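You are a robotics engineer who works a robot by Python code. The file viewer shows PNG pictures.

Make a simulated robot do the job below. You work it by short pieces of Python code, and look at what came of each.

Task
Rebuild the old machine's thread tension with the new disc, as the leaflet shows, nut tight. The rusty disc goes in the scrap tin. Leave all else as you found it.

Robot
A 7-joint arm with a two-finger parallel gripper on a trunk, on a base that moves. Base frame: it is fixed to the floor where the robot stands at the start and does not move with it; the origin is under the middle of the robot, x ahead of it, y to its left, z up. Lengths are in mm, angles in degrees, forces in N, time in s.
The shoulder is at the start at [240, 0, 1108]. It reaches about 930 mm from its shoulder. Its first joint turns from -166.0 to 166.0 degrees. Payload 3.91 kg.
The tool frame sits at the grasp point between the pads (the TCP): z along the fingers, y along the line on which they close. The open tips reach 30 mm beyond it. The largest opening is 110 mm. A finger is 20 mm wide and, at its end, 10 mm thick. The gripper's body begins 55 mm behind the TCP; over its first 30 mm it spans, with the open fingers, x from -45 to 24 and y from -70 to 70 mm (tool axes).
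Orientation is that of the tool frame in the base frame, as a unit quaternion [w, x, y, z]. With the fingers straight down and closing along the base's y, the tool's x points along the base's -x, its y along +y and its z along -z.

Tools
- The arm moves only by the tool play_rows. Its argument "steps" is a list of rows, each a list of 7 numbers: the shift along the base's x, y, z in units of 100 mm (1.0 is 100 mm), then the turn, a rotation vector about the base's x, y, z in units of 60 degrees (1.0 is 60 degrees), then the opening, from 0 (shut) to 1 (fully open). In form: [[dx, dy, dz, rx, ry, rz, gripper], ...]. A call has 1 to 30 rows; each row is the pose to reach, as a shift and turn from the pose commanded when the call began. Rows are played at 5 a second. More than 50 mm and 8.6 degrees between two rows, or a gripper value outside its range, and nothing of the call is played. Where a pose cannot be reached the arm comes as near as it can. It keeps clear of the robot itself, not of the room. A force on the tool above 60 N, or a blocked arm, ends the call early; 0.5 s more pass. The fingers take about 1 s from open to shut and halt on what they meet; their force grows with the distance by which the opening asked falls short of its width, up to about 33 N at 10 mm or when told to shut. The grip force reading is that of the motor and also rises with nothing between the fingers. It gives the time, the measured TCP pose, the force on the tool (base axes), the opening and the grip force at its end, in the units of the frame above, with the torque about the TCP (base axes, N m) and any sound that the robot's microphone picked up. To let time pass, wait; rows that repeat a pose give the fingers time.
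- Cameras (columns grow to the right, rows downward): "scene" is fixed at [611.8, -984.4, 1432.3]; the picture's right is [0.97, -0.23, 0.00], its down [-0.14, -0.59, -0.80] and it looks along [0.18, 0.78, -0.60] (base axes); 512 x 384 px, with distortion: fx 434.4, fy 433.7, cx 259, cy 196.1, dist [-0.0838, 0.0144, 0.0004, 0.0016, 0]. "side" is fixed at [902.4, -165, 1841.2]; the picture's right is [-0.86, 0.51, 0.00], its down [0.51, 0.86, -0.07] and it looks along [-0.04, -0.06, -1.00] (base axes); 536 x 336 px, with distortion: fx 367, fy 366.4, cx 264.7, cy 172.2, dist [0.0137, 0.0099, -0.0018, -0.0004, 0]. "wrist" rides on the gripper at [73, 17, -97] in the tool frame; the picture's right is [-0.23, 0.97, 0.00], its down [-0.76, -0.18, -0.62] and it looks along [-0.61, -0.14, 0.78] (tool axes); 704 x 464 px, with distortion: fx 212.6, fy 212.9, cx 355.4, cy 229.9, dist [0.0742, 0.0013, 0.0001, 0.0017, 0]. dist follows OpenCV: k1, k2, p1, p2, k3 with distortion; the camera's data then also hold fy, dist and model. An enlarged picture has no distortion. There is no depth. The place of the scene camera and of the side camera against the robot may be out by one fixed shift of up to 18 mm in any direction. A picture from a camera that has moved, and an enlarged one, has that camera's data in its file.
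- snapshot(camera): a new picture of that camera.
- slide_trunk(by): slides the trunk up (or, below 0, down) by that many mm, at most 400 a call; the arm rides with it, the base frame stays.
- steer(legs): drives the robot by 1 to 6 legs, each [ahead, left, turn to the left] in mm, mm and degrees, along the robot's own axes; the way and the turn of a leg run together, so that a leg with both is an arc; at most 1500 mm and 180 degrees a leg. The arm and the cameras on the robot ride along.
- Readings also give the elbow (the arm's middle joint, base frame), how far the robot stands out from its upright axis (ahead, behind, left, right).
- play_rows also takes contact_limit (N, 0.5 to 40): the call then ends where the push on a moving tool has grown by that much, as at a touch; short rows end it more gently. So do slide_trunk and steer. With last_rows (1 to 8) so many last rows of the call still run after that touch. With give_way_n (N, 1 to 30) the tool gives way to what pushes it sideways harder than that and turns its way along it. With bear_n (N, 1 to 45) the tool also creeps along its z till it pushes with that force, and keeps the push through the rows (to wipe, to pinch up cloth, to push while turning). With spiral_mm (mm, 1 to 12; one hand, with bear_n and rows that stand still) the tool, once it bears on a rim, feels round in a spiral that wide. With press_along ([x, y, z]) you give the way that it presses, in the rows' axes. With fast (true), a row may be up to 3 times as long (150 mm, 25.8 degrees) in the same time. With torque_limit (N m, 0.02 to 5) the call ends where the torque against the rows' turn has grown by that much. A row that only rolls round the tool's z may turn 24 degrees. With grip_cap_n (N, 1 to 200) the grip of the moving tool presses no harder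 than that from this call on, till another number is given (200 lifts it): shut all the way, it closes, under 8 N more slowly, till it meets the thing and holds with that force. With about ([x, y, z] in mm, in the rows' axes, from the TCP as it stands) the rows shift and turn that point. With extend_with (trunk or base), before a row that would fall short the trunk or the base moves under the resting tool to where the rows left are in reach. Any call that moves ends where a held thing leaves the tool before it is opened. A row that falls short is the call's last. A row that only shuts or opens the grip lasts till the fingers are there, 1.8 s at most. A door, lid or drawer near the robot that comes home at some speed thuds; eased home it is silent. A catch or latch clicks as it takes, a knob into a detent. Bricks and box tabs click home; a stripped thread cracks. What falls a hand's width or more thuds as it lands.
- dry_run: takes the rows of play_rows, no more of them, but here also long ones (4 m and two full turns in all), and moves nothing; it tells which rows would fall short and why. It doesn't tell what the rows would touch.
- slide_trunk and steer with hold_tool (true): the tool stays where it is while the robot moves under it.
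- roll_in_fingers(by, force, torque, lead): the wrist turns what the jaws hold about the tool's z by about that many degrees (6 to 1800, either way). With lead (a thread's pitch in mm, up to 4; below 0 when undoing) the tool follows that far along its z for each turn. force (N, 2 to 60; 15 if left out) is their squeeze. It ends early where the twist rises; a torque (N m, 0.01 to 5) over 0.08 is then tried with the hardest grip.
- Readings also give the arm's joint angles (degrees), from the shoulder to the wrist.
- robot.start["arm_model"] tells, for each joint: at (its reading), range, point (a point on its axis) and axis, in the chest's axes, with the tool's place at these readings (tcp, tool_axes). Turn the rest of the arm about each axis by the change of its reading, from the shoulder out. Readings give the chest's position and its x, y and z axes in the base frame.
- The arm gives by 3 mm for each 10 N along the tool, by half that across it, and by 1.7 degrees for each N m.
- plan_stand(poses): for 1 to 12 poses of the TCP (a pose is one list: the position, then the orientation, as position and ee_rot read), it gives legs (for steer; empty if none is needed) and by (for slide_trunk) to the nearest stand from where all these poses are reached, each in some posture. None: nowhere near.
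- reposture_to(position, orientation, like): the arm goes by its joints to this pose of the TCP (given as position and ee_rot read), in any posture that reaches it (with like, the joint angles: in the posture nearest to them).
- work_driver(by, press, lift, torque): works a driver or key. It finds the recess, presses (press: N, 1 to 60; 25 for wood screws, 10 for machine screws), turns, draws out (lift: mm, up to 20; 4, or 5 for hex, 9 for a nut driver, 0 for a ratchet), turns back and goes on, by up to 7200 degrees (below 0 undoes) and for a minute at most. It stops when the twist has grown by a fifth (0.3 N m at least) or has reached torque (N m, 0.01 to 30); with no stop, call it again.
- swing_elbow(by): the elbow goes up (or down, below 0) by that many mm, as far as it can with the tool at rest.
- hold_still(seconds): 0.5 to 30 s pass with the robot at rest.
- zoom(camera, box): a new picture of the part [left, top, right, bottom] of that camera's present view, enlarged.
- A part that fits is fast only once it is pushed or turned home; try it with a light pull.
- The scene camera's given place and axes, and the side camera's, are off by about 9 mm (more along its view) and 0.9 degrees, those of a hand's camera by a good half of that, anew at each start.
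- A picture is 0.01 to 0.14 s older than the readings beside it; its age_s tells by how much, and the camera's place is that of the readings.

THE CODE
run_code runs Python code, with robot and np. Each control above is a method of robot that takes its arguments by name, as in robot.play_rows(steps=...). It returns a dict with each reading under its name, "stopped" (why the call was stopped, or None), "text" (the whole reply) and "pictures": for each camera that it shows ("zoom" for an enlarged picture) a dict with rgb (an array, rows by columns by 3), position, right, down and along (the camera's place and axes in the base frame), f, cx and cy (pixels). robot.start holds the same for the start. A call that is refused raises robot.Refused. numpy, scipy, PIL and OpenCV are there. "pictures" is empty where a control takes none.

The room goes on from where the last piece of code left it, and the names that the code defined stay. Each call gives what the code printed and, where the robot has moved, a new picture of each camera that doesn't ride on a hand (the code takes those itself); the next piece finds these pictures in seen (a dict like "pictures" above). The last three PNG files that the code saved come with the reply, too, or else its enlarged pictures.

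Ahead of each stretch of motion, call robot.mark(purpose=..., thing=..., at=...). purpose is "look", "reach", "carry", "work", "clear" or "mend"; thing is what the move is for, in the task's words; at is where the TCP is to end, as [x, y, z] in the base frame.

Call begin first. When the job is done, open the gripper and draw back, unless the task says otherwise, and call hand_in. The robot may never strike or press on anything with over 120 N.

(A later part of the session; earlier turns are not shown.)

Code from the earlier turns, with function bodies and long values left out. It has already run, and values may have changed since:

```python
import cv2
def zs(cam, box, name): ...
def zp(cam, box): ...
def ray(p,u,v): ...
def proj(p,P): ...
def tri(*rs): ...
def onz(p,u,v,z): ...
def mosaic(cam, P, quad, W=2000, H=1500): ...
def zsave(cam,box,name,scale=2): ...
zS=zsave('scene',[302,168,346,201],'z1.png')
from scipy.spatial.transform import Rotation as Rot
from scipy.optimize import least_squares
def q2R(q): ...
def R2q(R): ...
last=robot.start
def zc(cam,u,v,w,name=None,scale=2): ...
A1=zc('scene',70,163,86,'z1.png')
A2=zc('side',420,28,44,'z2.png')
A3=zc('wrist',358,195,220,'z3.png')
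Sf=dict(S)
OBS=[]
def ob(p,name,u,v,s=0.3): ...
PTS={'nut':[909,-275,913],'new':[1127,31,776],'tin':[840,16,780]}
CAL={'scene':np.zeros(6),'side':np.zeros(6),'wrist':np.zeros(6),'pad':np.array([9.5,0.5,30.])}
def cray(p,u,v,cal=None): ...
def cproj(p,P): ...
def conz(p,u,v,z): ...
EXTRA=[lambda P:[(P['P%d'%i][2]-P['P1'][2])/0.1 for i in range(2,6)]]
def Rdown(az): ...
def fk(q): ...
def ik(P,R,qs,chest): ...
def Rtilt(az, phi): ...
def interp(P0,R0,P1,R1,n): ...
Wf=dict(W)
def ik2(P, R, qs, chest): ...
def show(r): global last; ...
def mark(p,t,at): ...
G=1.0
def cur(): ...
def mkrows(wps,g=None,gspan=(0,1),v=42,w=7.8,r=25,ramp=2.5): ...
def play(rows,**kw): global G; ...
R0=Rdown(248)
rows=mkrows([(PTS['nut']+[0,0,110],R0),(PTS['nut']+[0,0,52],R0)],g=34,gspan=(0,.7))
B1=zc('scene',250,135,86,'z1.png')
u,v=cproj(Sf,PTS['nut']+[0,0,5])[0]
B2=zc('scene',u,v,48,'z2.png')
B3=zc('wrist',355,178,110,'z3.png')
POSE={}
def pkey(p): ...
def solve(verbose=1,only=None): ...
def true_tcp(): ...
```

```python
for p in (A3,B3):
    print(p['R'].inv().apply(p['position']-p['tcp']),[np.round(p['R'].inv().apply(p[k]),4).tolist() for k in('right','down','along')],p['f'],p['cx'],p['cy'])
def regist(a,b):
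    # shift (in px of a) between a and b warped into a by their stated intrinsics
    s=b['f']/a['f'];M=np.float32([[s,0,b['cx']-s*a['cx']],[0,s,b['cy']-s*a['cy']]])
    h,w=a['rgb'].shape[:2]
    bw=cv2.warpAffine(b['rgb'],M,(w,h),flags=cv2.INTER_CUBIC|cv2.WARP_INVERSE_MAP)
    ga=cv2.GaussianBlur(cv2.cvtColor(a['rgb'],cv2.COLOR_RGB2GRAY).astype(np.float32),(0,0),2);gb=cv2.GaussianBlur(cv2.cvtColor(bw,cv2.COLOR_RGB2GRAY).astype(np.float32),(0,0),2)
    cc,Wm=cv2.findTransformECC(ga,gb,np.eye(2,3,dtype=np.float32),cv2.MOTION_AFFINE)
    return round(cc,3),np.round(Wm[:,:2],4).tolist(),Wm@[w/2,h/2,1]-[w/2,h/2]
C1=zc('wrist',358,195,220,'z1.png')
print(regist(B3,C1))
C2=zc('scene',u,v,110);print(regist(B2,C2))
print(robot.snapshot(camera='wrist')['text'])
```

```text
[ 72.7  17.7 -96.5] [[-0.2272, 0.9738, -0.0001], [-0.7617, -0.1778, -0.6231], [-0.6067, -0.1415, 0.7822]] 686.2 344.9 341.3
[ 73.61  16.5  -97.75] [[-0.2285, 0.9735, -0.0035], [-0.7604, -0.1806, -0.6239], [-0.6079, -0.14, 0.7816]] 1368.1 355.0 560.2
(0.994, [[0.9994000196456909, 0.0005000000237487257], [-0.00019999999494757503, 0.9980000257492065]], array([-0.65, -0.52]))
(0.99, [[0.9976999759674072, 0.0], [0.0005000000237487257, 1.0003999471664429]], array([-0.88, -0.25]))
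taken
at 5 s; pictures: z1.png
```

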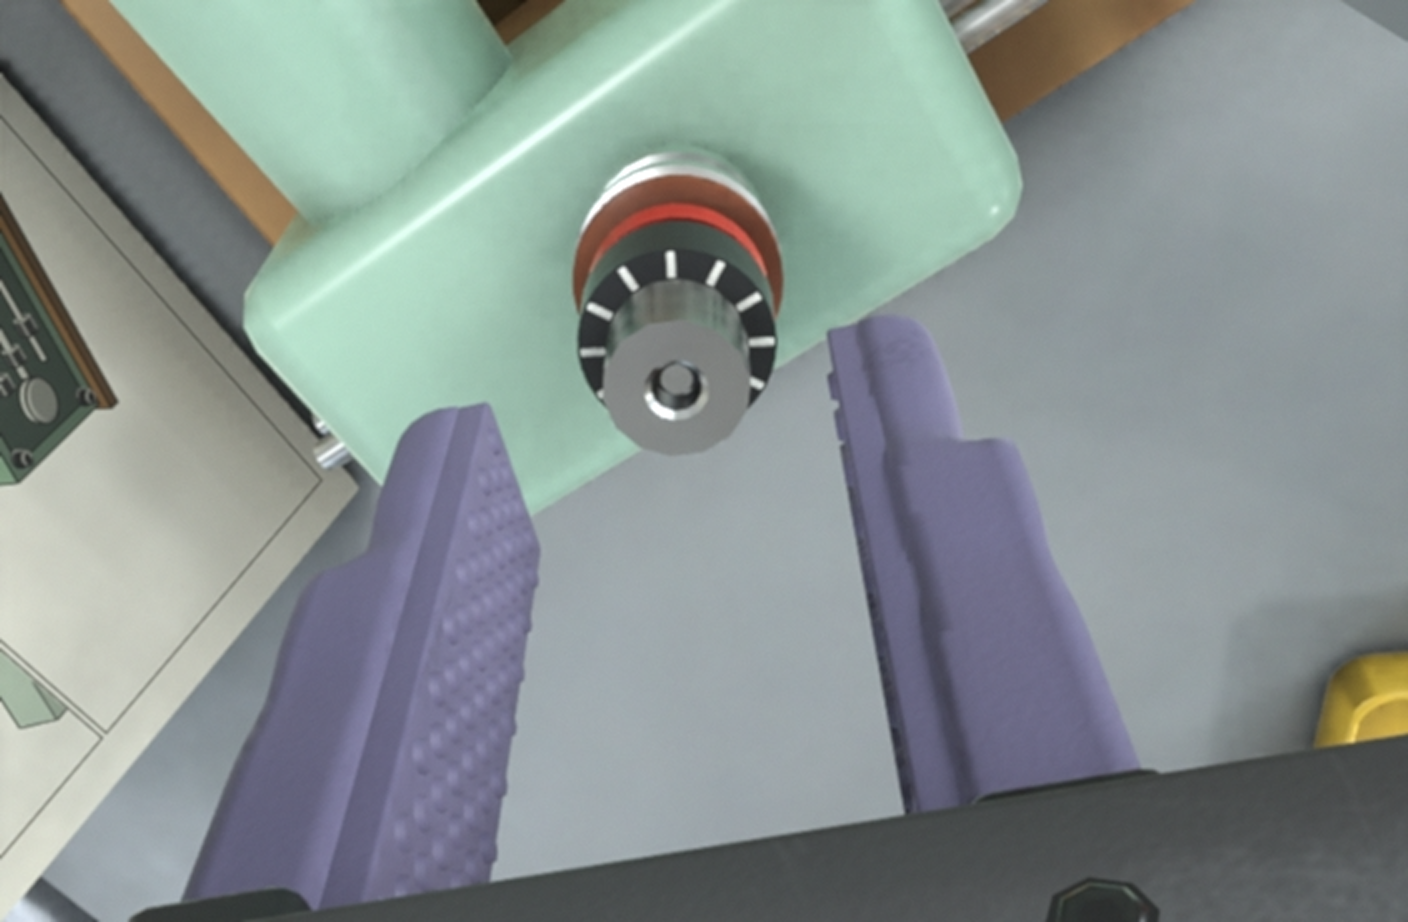

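```python
Mc=Rot.from_matrix(np.array([[-0.2273,0.9738,0],[-0.7617,-0.1778,-0.6231],[-0.6067,-0.1416,0.7822]]).T)
def pose_from(p):
    R=Rot.from_matrix(np.array([p['right'],p['down'],p['along']]).T)*Mc.inv()
    return p['position']-R.apply([73.04,17.05,-97]),R
for grp,wp in(((A1,A2,A3,Wf),A3),((B2,B3,C1),B3)):
    P,R=pose_from(wp)
    for p in grp:p['tcp']=P;p['R']=R
    print(P,np.round(R.apply([0,0,1]),4).tolist())
CUR={}
def cur():
    if CUR.get('id') is not last:
        CUR['pose']=pose_from(robot.snapshot(camera='wrist')['pictures']['wrist']);CUR['id']=last
    return CUR['pose'][0].copy(),CUR['pose'][1]
_zc=zc
def zc(*a,**k):
    p=_zc(*a,**k);p['tcp'],p['R']=cur();return p
def true_tcp():
    P=cur()[0];return P+POSE[tuple(np.round(P,2))+(last['grip_width'],)][:3]
solve()
print('nut from tcp',PTS['nut']-true_tcp())
```

```text
[ 447.44 -362.14 1091.1 ] [0.0, 0.0001, -1.0]
[ 906.66 -273.92  959.42] [-0.0011, 0.0011, -1.0]
cost 9.6
{'scene': array([ 3.6 ,  4.19,  0.44, -0.37,  0.44,  0.71]), 'side': array([ 4.71,  3.81,  1.86,  0.21, -0.28, -0.02]), 'wrist': array([-1.33,  0.52, -7.04, -0.03, -0.09, -0.49]), 'pad': array([ 9.72,  0.68, 30.05])}
nut [ 909.95 -269.02  904.12] [0.5  0.58 0.74]
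new [1130.52   51.49  759.7 ] [1.76 1.78 2.85]
tin [839.36  31.86 762.18] [1.79 2.78 4.03]
P1 [960.55 128.06 756.01] [1.48 2.05 3.28]
P2 [1010.34  124.67  756.01] [1.59 2.04 3.28]
P3 [1060.03  121.52  756.01] [1.72 2.06 3.28]
P4 [1109.87  117.99  756.01] [1.87 2.08 3.28]
P5 [1159.64  114.57  756.01] [2.04 2.11 3.28]
[ 447.44 -362.14 1091.1   110.2 ] [-0.07  0.09 -0.05 -0.    0.    0.    0.05]
[ 737.2 -361.4 1090.4  110.2] [ 0.17 -0.14 -0.2  -0.01  0.   -0.01 -0.07]
[ 906.66 -273.92  959.42   35.2 ] [-0.1   0.04  0.25 -0.    0.01 -0.01  0.11]
nut from tcp [  3.4    4.87 -55.55]
at 5 s; pictures: none, as the robot has not moved
```

```python
def rel(*ds,R=None,**kw):
    """rows for shifts relative to the commanded pose"""
    P,Rc=cur()
    return mkrows([(P+np.array(d,float),Rc if R is None else R) for d in ds],**kw)
def look(P,ws=48,ww=110,wv=185,names=('z1.png','z2.png')):
    u,v=cproj(Sf,P)[0]
    return zc('scene',u,v,ws,names[0]),zc('wrist',353,wv,ww,names[1])
mark('reach','thread tension nut',PTS['nut']+[0,0,20])
play(rel([3.4,4.87,-15],[3.4,4.87,-35.5],g=28,v=14))
print(cur()[0],np.round(cur()[1].apply([0,0,1]),4).tolist())
E1,E2=look(PTS['nut']-[0,0,8])
```

```text
t 6.9 pos [910.6, -268.0, 923.3] az 248.0 zaxis [-0.0017, -0.0011, -1.0] F [-0.8, 0.0, 0.0] T [-0.03, 0.02, 0.0] gw 28.2 gf 0.0 stopped None
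   q [-19.8, 103.6, 96.4, 111.0, 79.3, 79.2, 22.6] elbow [872.8, 84.1, 1189.2] chest [429.9, -0.8, 1107.1]
    {"joints allow a turn about the tool's z of": [150.0, -200.0]}
[ 910.53 -268.92  922.96] [-0.0023, -0.0007, -1.0]
at 7 s; pictures: scene, side, z1.png, z2.png
```

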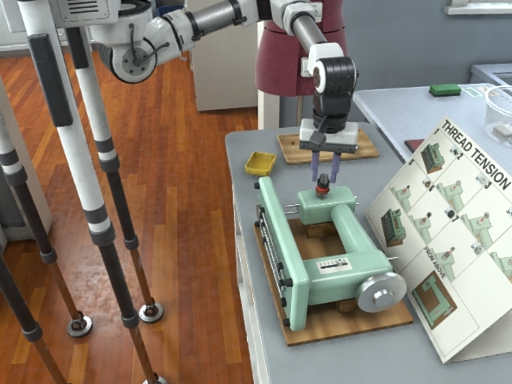

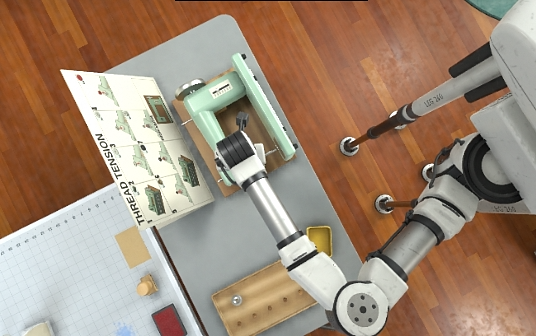

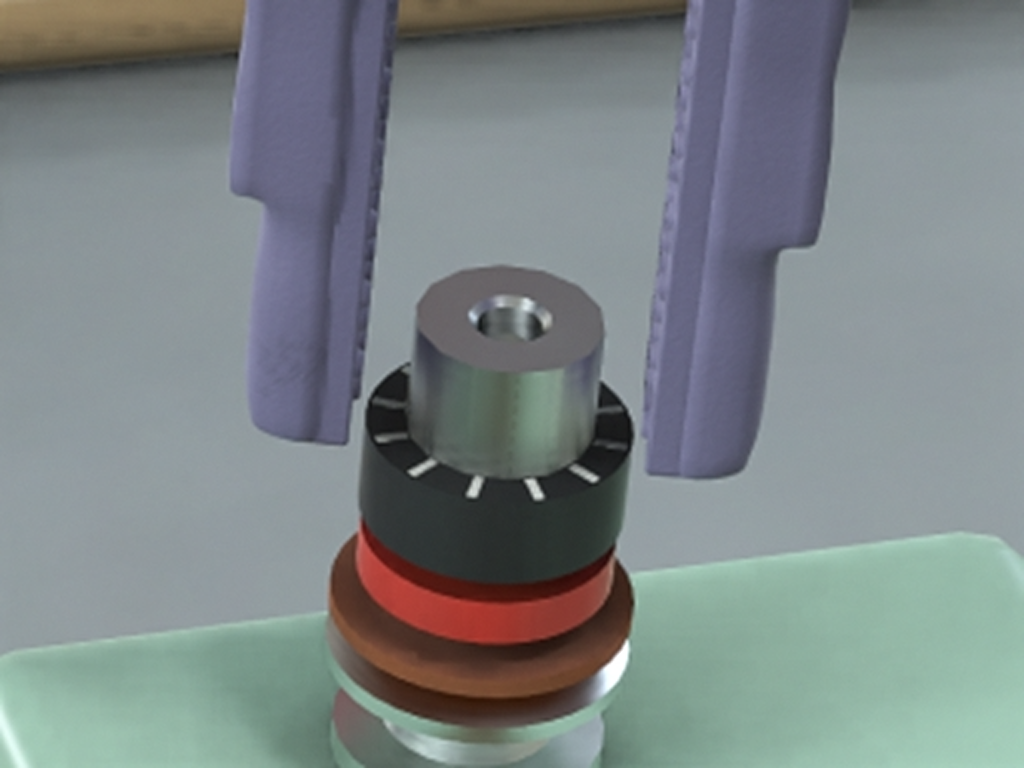

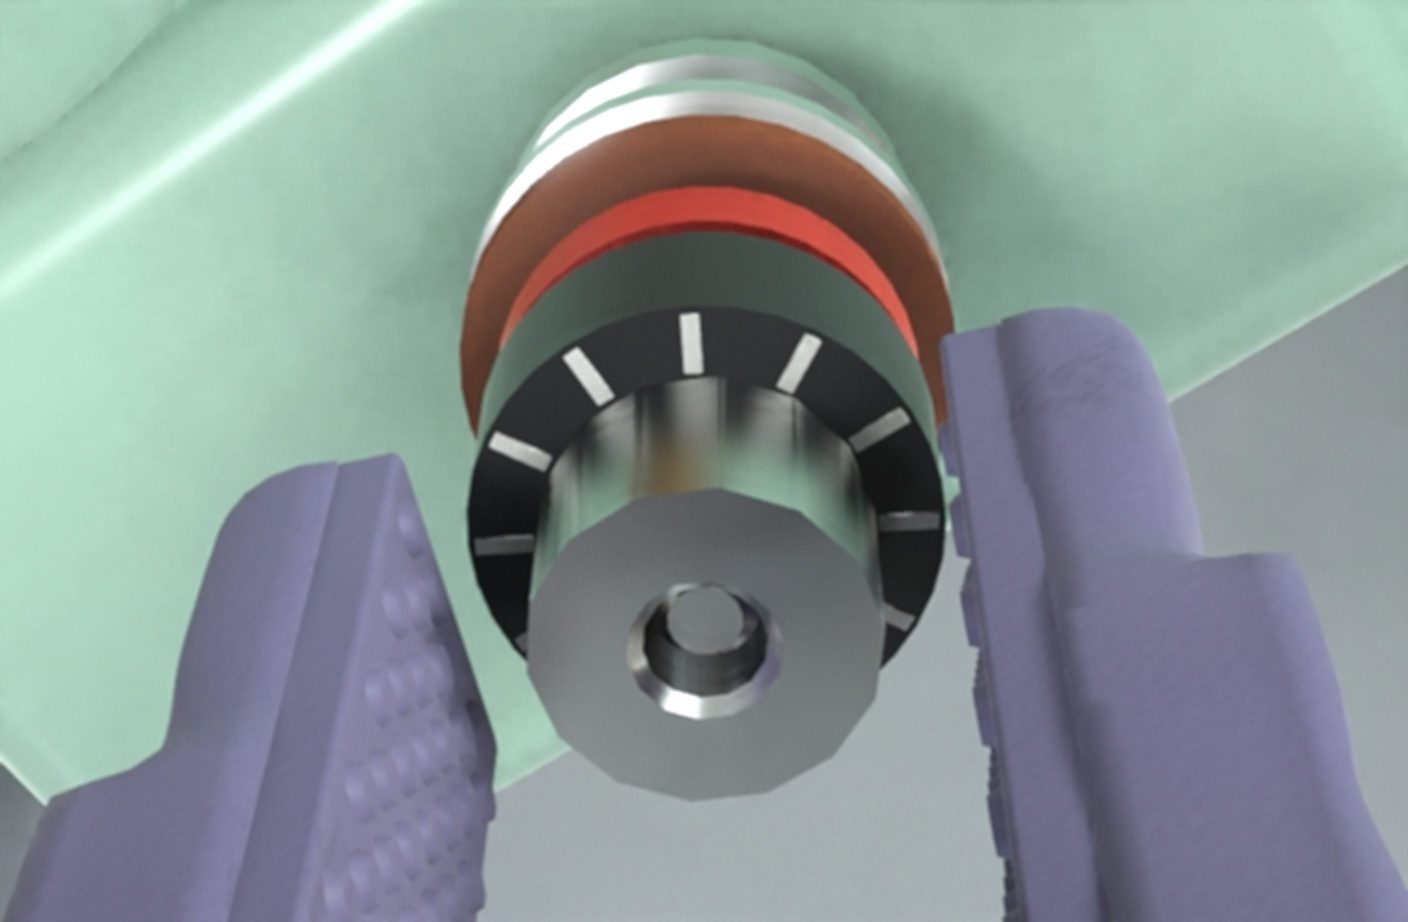

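```python
ob(E1,('pad',1,1),347,445,.15);ob(E1,('pad',1,-1),646,473,.15)
ob(E2,('pad',1,1),941,335,.1);ob(E2,('pad',1,-1),399,452,.1);ob(E2,('pad',-1,-1),497,745,.15);ob(E2,'nut',705,649,.12)
solve(only=['nut'])
print('nut from tcp',PTS['nut']-true_tcp())
ax=PTS['nut'][:2]
def zaxis(p,u,v,r=0,ax=None):
    """height where the ray first meets a vertical cylinder of radius r about ax (or passes the axis)"""
    ax=PTS['nut'][:2] if ax is None else np.array(ax)[:2]
    o,d=cray(p,u,v);h=d[:2];t=((ax-o[:2])@h)/(h@h);m=np.linalg.norm(o[:2]+t*h-ax)
    t-=np.sqrt(max(r*r-m*m,0))/np.linalg.norm(h)
    return round(float(o[2]+t*d[2]),2)
def width(p,u1,u2,v,P):
    o,d1=cray(p,u1,v);o,d2=cray(p,u2,v);return round(float(np.linalg.norm(d1-d2)*np.linalg.norm(np.array(P)-o)),2)
N=PTS['nut']
print('dia nut',width(zS,408,615,184,N),'dial',width(zS,353,646,297,N-[0,0,13]),'washer',width(zS,344,625,445,N-[0,0,29]),'disc',width(zS,314,647,490,N-[0,0,35]))
print('dial top',zaxis(zS,492,380,13.3),'bot',zaxis(zS,484,470,13.3),'washer top',zaxis(zS,482,492,13),'bot',zaxis(zS,478,537,13),'rust top',zaxis(zS,474,575,15.5),'bot',zaxis(zS,472,596,15.5),'low top',zaxis(zS,470,622,15.5),'bot',zaxis(zS,468,642,15.5),'base',zaxis(zS,458,731,14))
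print('stud tip',zaxis(E2,705,619),zaxis(B3,684,515))
```

```text
cost 11.7
nut [ 910.21 -269.04  903.8 ] [0.36 0.4  0.56]
[ 910.53 -268.92  922.96   28.2 ] [-0.22  0.14  0.16  0.    0.01 -0.    0.1 ]
nut from tcp [ -0.11  -0.25 -19.31]
dia nut 18.83 dial 26.88 washer 26.05 disc 31.0
dial top 890.99 bot 880.72 washer top 877.97 bot 872.77 rust top 870.21 bot 867.76 low top 864.72 bot 862.37 base 850.66
stud tip 900.55 900.83
at 7 s; pictures: none, as the robot has not moved
```

```python
mark('work','thread tension nut',PTS['nut']+[0,0,22])
r=show(robot.roll_in_fingers(by=-720,force=15,torque=0.6,lead=-1.25))
print(r['text'][-500:])
E3,E4=look(PTS['nut']-[0,0,8])
print(cur()[0])
```

```text
t 34.1 pos [910.4, -268.7, 926.9] az 67.8 zaxis [0.0006, -0.0044, -1.0] F [1.5, -0.8, 0.1] T [0.03, -0.01, -0.02] gw 28.2 gf 0.1 stopped None
   q [-17.7, 115.3, 105.0, 111.2, 70.2, 67.8, -154.1] elbow [853.9, 68.2, 1256.1] chest [431.4, 0.6, 1109.4]
    {'mean force': [-0.62, 0.18, -3.13], 'fingers rolled': -720.0, 'strokes': 5}
.558, -0.001]
contact_force: [1.5, -0.8, 0.1]
mean force: [-0.62, 0.18, -3.13]
wrist_torque: [0.03, -0.01, -0.02]
grip_width: 28.2
grip_force: 0.1
joint angles: [-17.7, 115.3, 105.0, 111.2, 70.2, 67.8, -154.1]
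elbow: [853.9, 68.2, 1256.1]
trunk travel left (down, up): [-623.0, 59.0]
robot x, y, heading: [292.0, -3.8, -0.2]
stands out: [687.0, 340.0, 340.0, 340.0]
chest position: [431.4, 0.6, 1109.4]
chest axes: [[1.0, 0.0, 0.0], [0.0, 1.0, 0.0], [0.0, 0.0, 1.0]]
fingers rolled: -720.0
strokes: 5
[ 910.66 -268.79  927.3 ]
at 34 s; pictures: scene, side, z1.png, z2.png
```

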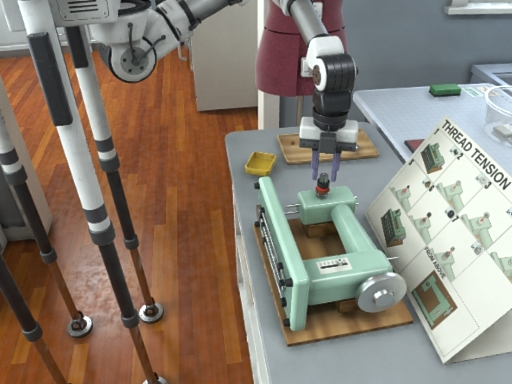

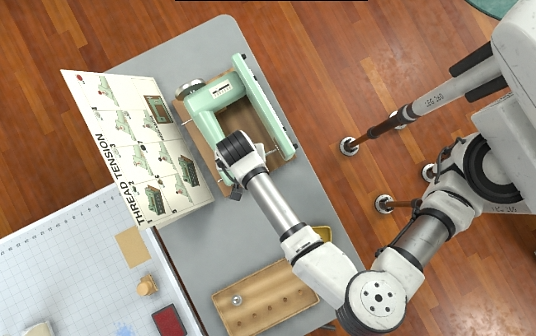

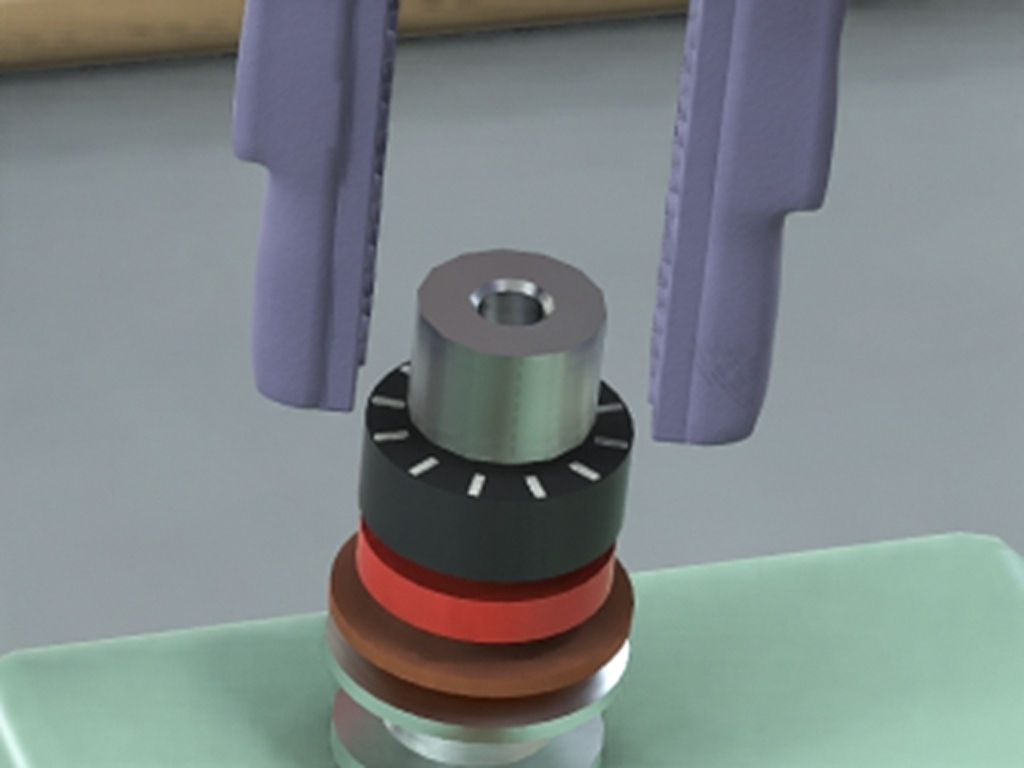

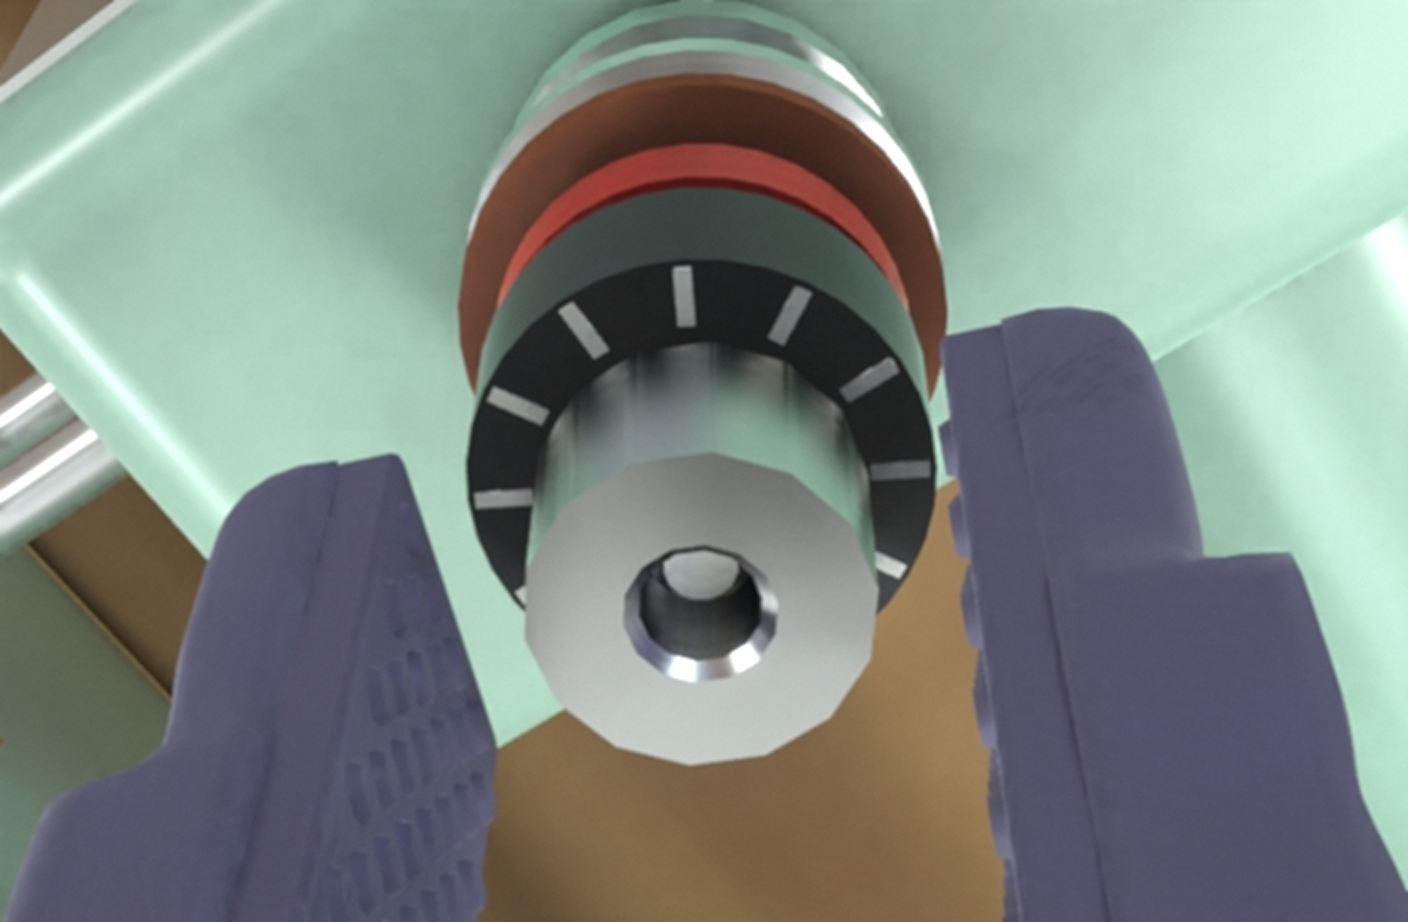

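```python
PTS['nut2']=PTS['nut']+[0,0,2]
ob(E3,('pad',-1,-1),354,411,.15);ob(E3,('pad',-1,1),653,441,.15);ob(E3,'nut2',512,302,.15)
ob(E4,('pad',1,1),941,335,.1);ob(E4,('pad',1,-1),399,452,.1);ob(E4,'nut2',701.5,613,.12)
EXTRA.append(lambda P:(P['nut2'][:2]-P['nut'][:2])/0.08)
solve(only=['nut','nut2'])
mark('work','thread tension nut',PTS['nut']+[0,0,28])
r=show(robot.roll_in_fingers(by=-1800,force=15,torque=0.6,lead=-1.0))
E5,E6=look(PTS['nut'])
print(cur()[0])
```

```text
cost 15.4
nut [ 910.46 -268.69  903.44] [0.29 0.32 0.47]
nut2 [ 910.47 -268.67  905.29] [0.3  0.32 0.47]
[ 910.66 -268.79  927.3    28.2 ] [-0.33 -0.42  0.24  0.    0.02 -0.01  0.06]
t 73.1 pos [910.5, -269.2, 934.8] az 68.0 zaxis [0.0083, -0.0016, -1.0] F [0.8, -0.3, -0.4] T [0.03, -0.04, 0.01] gw 17.2 gf 12.5 stopped it has come off its thread and is still held
   q [-19.1, 111.0, 100.0, 111.2, 73.7, 73.6, -155.9] elbow [862.2, 79.6, 1233.0] chest [430.2, -0.4, 1107.1]
    {'fingers rolled': -900.0, 'strokes': 6}
[ 910.06 -270.02  934.07]
at 73 s; pictures: scene, side, z1.png, z2.png
```

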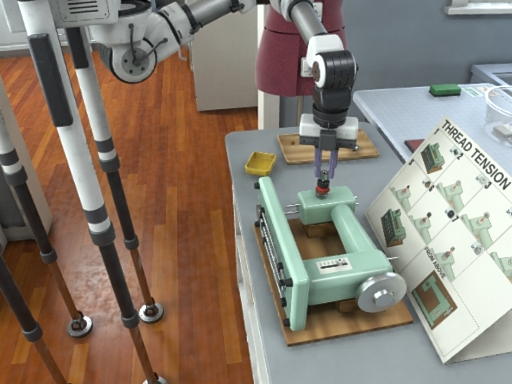

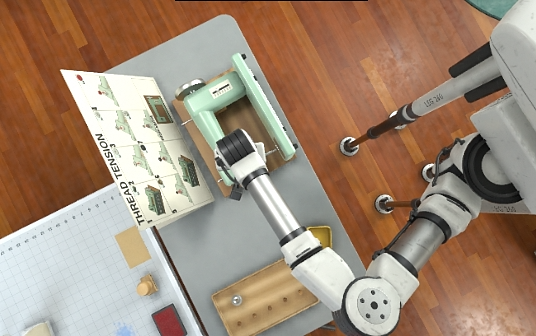

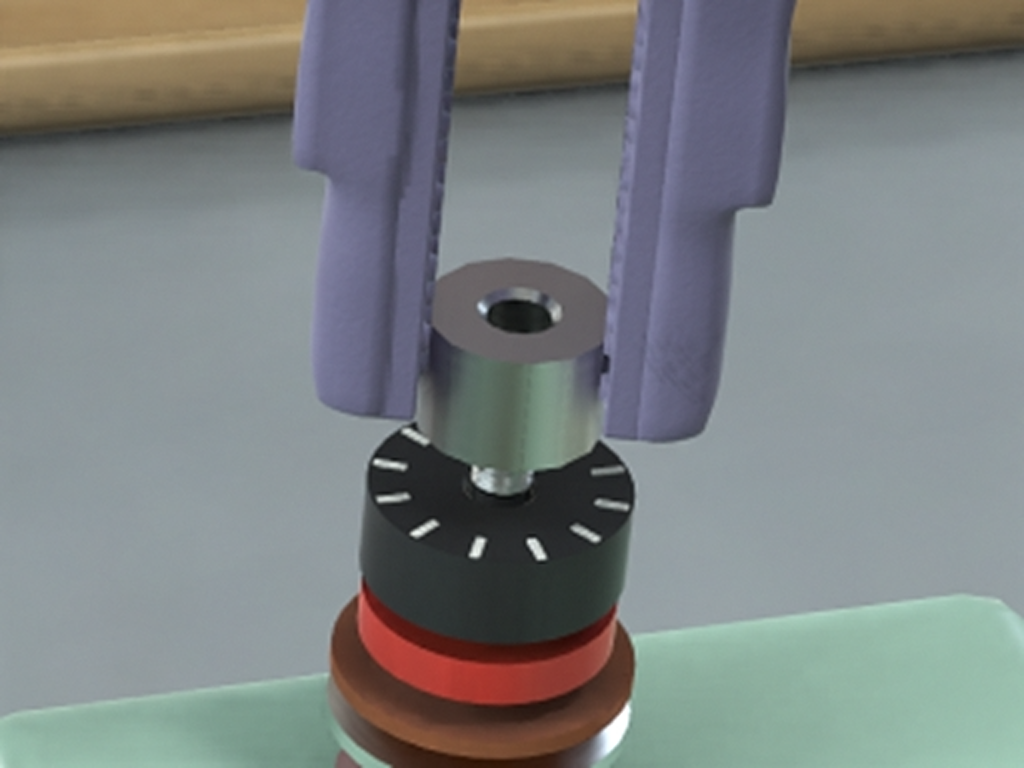

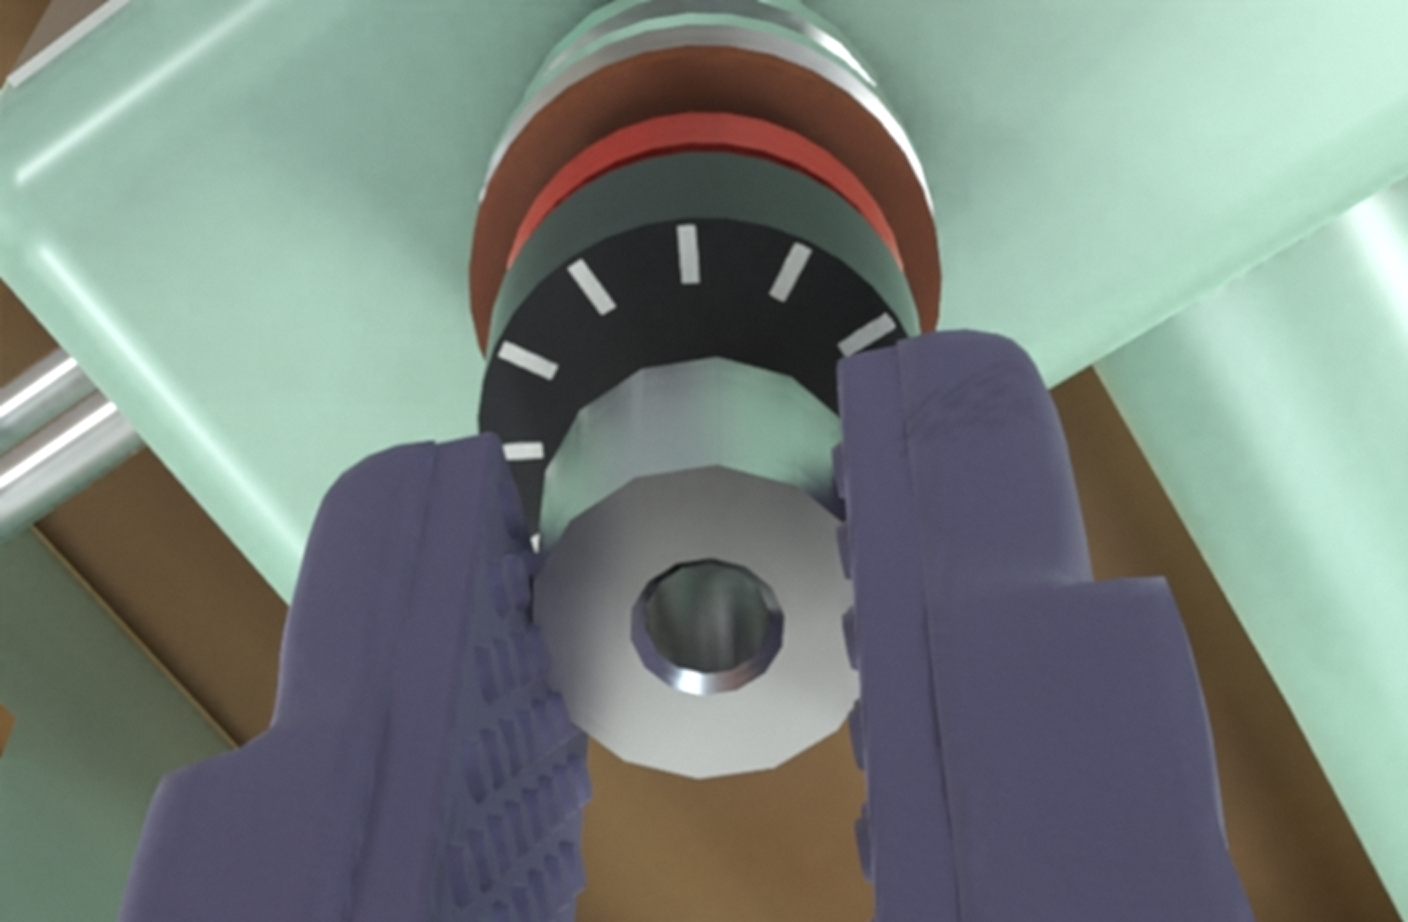

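```python
PTS['T_nut']=np.array([0,0,22.])
ob(E5,('pad',-1,-1),413,419,.15);ob(E5,('pad',-1,1),605,436,.15);ob(E5,'T_nut',520,310,.15)
ob(E6,('pad',1,1),837,359,.1);ob(E6,('pad',1,-1),497,431,.1);ob(E6,'T_nut',707,625,.12)
solve(only=['nut','T_nut','P1'])
R0=Rdown(68)
def pose(): 
    P,R=cur();print('pose',P,'zaxis',np.round(R.apply([0,0,1]),4).tolist())
G=0.0
tgt=PTS['P1']+[0,0,12.8]-R0.apply(PTS['T_nut'])
P,R=cur()
rows=mkrows([(P+[0,0,45],R),([tgt[0]-15,tgt[1]-120,950],R0),(tgt+[0,0,75],R0),(tgt+[0,0,17],R0)],r=[22,80,40])
print(len(rows),robot.dry_run(steps=rows)['text'])
mark('carry','thread tension nut',tgt)
play(rows,grip_cap_n=12);pose()
F1,F2=look(PTS['P1']+[0,0,14],ws=44)
```

```text
cost 18.7
nut [ 910.45 -268.84  903.17] [0.27 0.3  0.46]
P1 [961.18 129.51 751.86] [1.24 1.75 2.31]
T_nut [-0.13  0.01 22.39] [0.14 0.11 0.35]
[ 910.06 -270.02  934.07   17.2 ] [ 0.06  0.52  0.76  0.01  0.   -0.    0.05]
15 every row is in reach
t 76.6 pos [961.0, 131.0, 803.9] az 67.8 zaxis [0.0089, 0.0011, -1.0] F [1.3, 0.6, 0.1] T [0.02, 0.0, 0.01] gw 17.2 gf 12.5 stopped None
   q [-70.6, 95.2, 109.0, 112.4, 92.7, 70.1, -109.4] elbow [683.5, 327.5, 1129.4] chest [430.2, 0.9, 1109.8]
    {"joints allow a turn about the tool's z of": [280.0, -60.0]}
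pose [961.09 129.6  803.15] zaxis [0.0073, -0.001, -1.0]
at 77 s; pictures: scene, side, z1.png, z2.png
```

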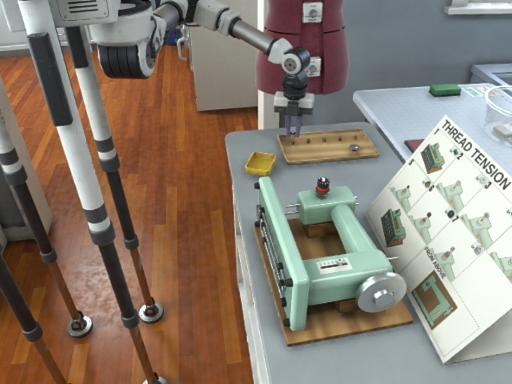

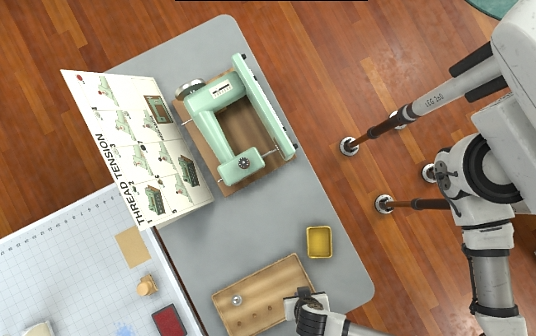

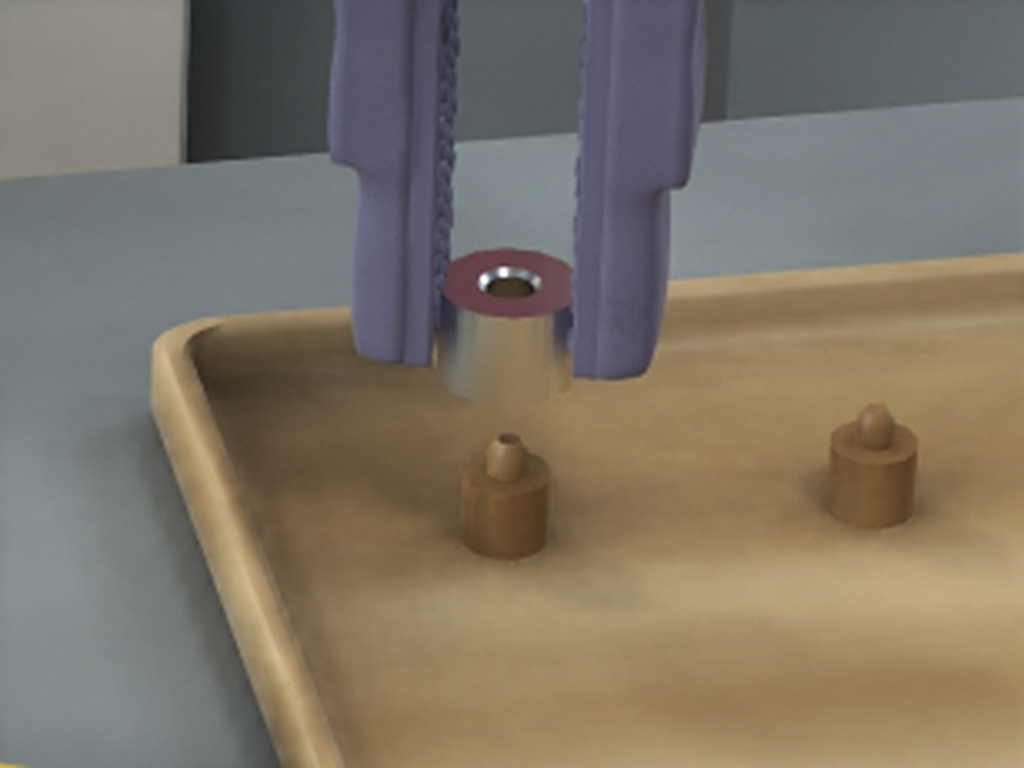

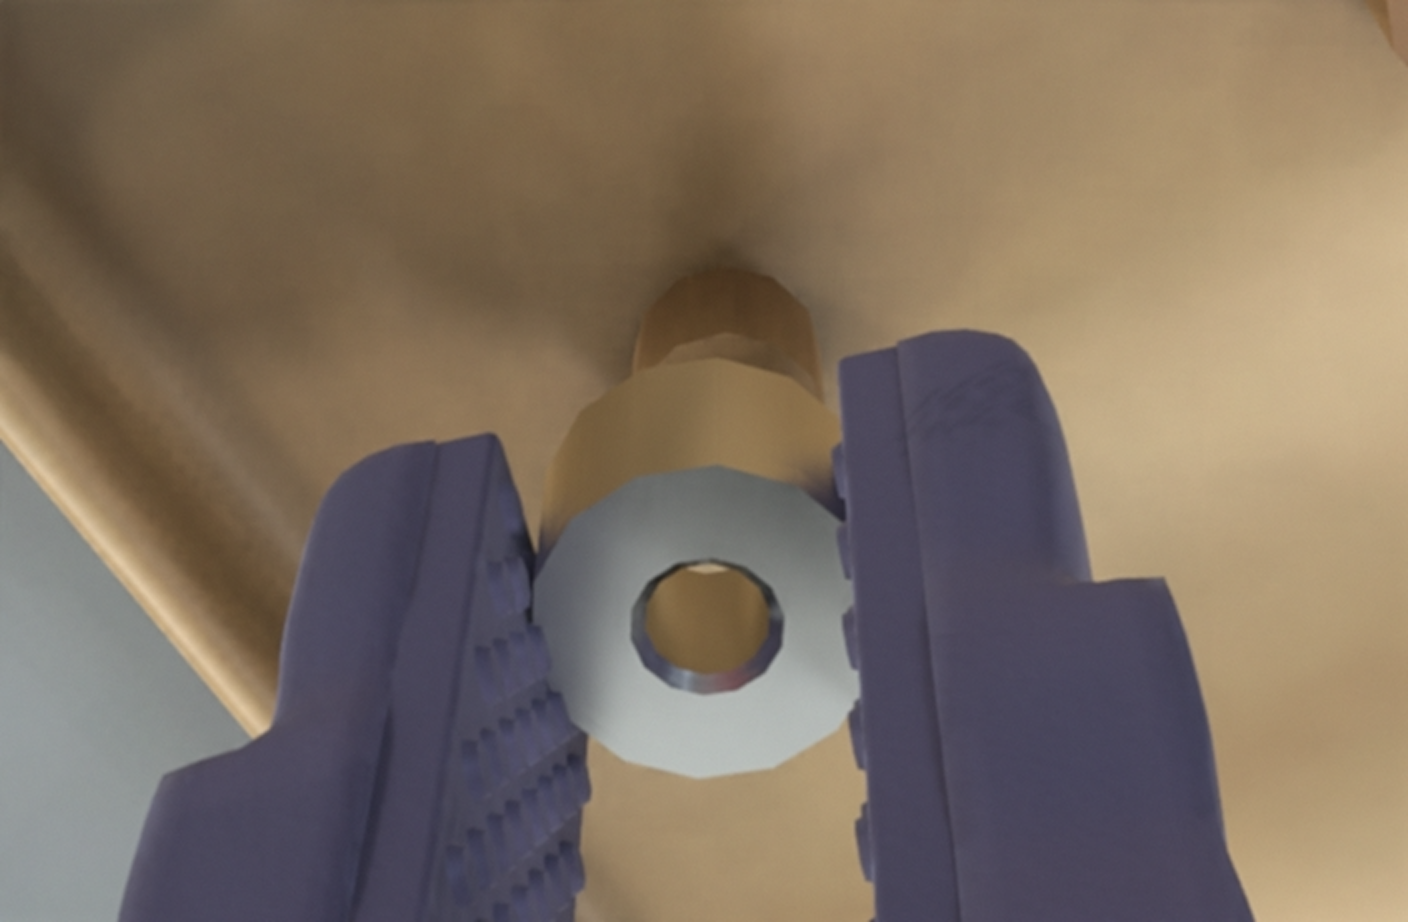

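```python
def wfull():
    p=dict(robot.snapshot(camera='wrist')['pictures']['wrist']);p.update(cam='wrist',scale=1,gw=last['grip_width']);p['tcp'],p['R']=cur();return p
wf=wfull()
for n in('P1','P2','P3','P4','new'):print(n,cproj(wf,PTS[n]))
u,v=cproj(wf,(PTS['P2']+PTS['P3'])/2)[0]
F3=zc('wrist',u,v,150,'z1.png')
u,v=cproj(wf,PTS['new'])[0]
F4=zc('wrist',u,v,110,'z2.png',1)
F5=zc('side',244,163,40,'z3.png',1)
```

```text
P1 [[353.12 179.93]]
P2 [[414.07 145.04]]
P3 [[493.97  97.88]]
P4 [[611.47  27.99]]
new [[661.42 122.13]]
at 77 s; pictures: z1.png, z2.png, z3.png
```

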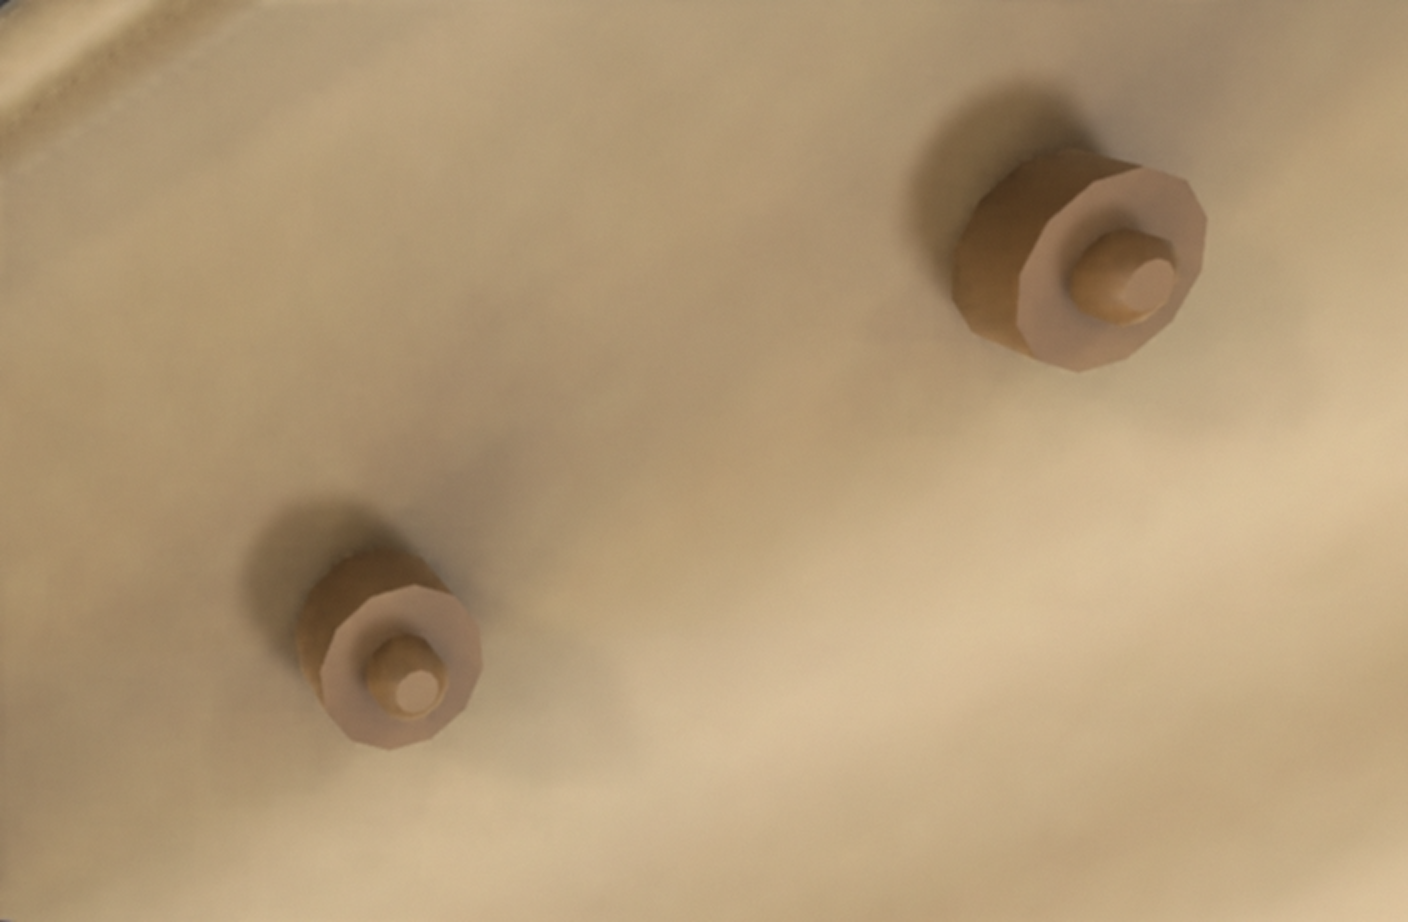

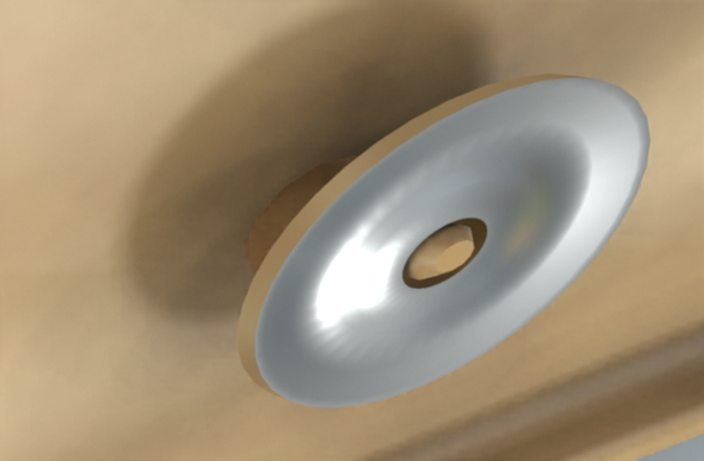

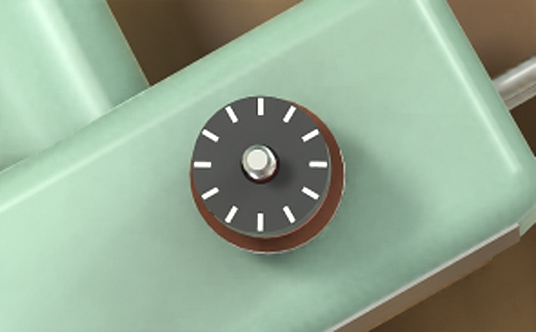

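```python
ob(F1,('pad',-1,-1),430,366,.2);ob(F1,('pad',-1,1),571,377,.2);ob(F1,'T_nut',510.5,282,.2)
ob(F1,'P1',507,470,.2);ob(F1,'P2',874,440,.2)
ob(F2,'T_nut',707,625,.12)
ob(F3,'P2',401.5,667,.15);ob(F3,'P3',1112,269,.2);ob(F4,'new',445,253,.3)
EXTRA.append(lambda P:np.concatenate([(P['P%d'%(i-1)]+P['P%d'%(i+1)]-2*P['P%d'%i])[:2]/0.05 for i in(2,3,4)]))
solve()
def held(n): return true_tcp()+cur()[1].apply(PTS[n])
print('peg from nut bottom',PTS['P1']-held('T_nut')-cur()[1].apply([0,0,12.8]))
print('floor',zaxis(F1,503,556,6,PTS['P1']),'pin',zaxis(F1,509,438,0,PTS['P1']),'dia',width(F1,462,551,470,PTS['P1']),width(F1,487,528,468,PTS['P1']))
```

```text
cost 20.7
{'scene': array([ 3.61,  5.44,  3.28, -0.61,  0.43,  0.71]), 'side': array([ 3.89,  7.84,  1.96, -0.02, -0.36,  0.01]), 'wrist': array([-1.3 ,  0.55, -7.12, -0.04, -0.11, -0.44]), 'pad': array([ 9.72,  0.74, 30.06])}
nut [ 910.46 -269.    903.35] [0.25 0.27 0.42]
new [1131.47   51.52  757.39] [0.55 0.54 0.63]
tin [839.81  31.61 760.03] [1.49 2.35 3.08]
P1 [961.2  127.92 753.47] [0.47 0.51 0.61]
P2 [1011.04  124.63  753.48] [0.48 0.48 0.61]
P3 [1060.89  121.34  753.48] [0.51 0.5  0.61]
P4 [1110.74  118.05  753.47] [0.55 0.54 0.61]
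P5 [1160.59  114.76  753.47] [0.6  0.61 0.61]
nut2 [ 910.47 -268.98  905.17] [0.25 0.27 0.43]
T_nut [-0.08  0.02 22.3 ] [0.11 0.08 0.33]
[ 447.44 -362.14 1091.1   110.2 ] [-0.09  0.25 -0.29 -0.01  0.01  0.01  0.02]
[ 737.2 -361.4 1090.4  110.2] [ 0.28 -0.19 -0.26 -0.01 -0.   -0.01 -0.1 ]
[ 906.66 -273.92  959.42   35.2 ] [ 0.25 -0.15 -0.15  0.   -0.    0.    0.04]
[ 910.53 -268.92  922.96   28.2 ] [-0.03  0.07 -0.15  0.    0.   -0.    0.08]
[ 910.66 -268.79  927.3    28.2 ] [-0.33 -0.7   0.13 -0.    0.02 -0.01  0.07]
[ 910.06 -270.02  934.07   17.2 ] [ 0.12  0.51  0.76  0.    0.   -0.    0.09]
[961.09 129.6  803.15  17.2 ] [-0.21  0.2  -0.05  0.01  0.02 -0.02 -0.09]
peg from nut bottom [  0.08  -1.76 -14.53]
floor 743.85 pin 758.38 dia 11.79 5.43
at 77 s; pictures: none, as the robot has not moved
```

```python
def to(*Ps,R=None,**kw):
    """rows to true positions, using the fitted present pose when there is one"""
    P=cur()[0]
    try: off=P-true_tcp()
    except KeyError: off=np.zeros(3)
    return mkrows([(np.array(p,float)+off,R0 if R is None else R) for p in Ps],**kw)
tgt=PTS['P1']+[0,0,12.8]-R0.apply(PTS['T_nut'])
mark('carry','thread tension nut',tgt)
play(to(tgt+[0,0,8],tgt+[0,0,0.1],v=4,r=3,ramp=1.5),contact_limit=3);pose();print(tgt)
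G1,G2=look(PTS['P1']+[0,0,14],ws=44)
```

```text
t 77.9 pos [963.5, 128.5, 790.7] az 67.8 zaxis [-0.0011, 0.0017, -1.0] F [0.1, 0.5, 0.6] T [0.03, 0.01, 0.0] gw 17.2 gf 13.0 stopped None
   q [-69.6, 94.1, 110.3, 111.4, 93.6, 69.7, -109.6] elbow [689.4, 325.1, 1123.0] chest [430.3, 0.8, 1109.8]
    {"joints allow a turn about the tool's z of": [280.0, -60.0]}
pose [962.56 128.53 791.18] zaxis [0.0004, 0.0016, -1.0]
[961.21 128.   788.57]
at 78 s; pictures: scene, side, z1.png, z2.png
```

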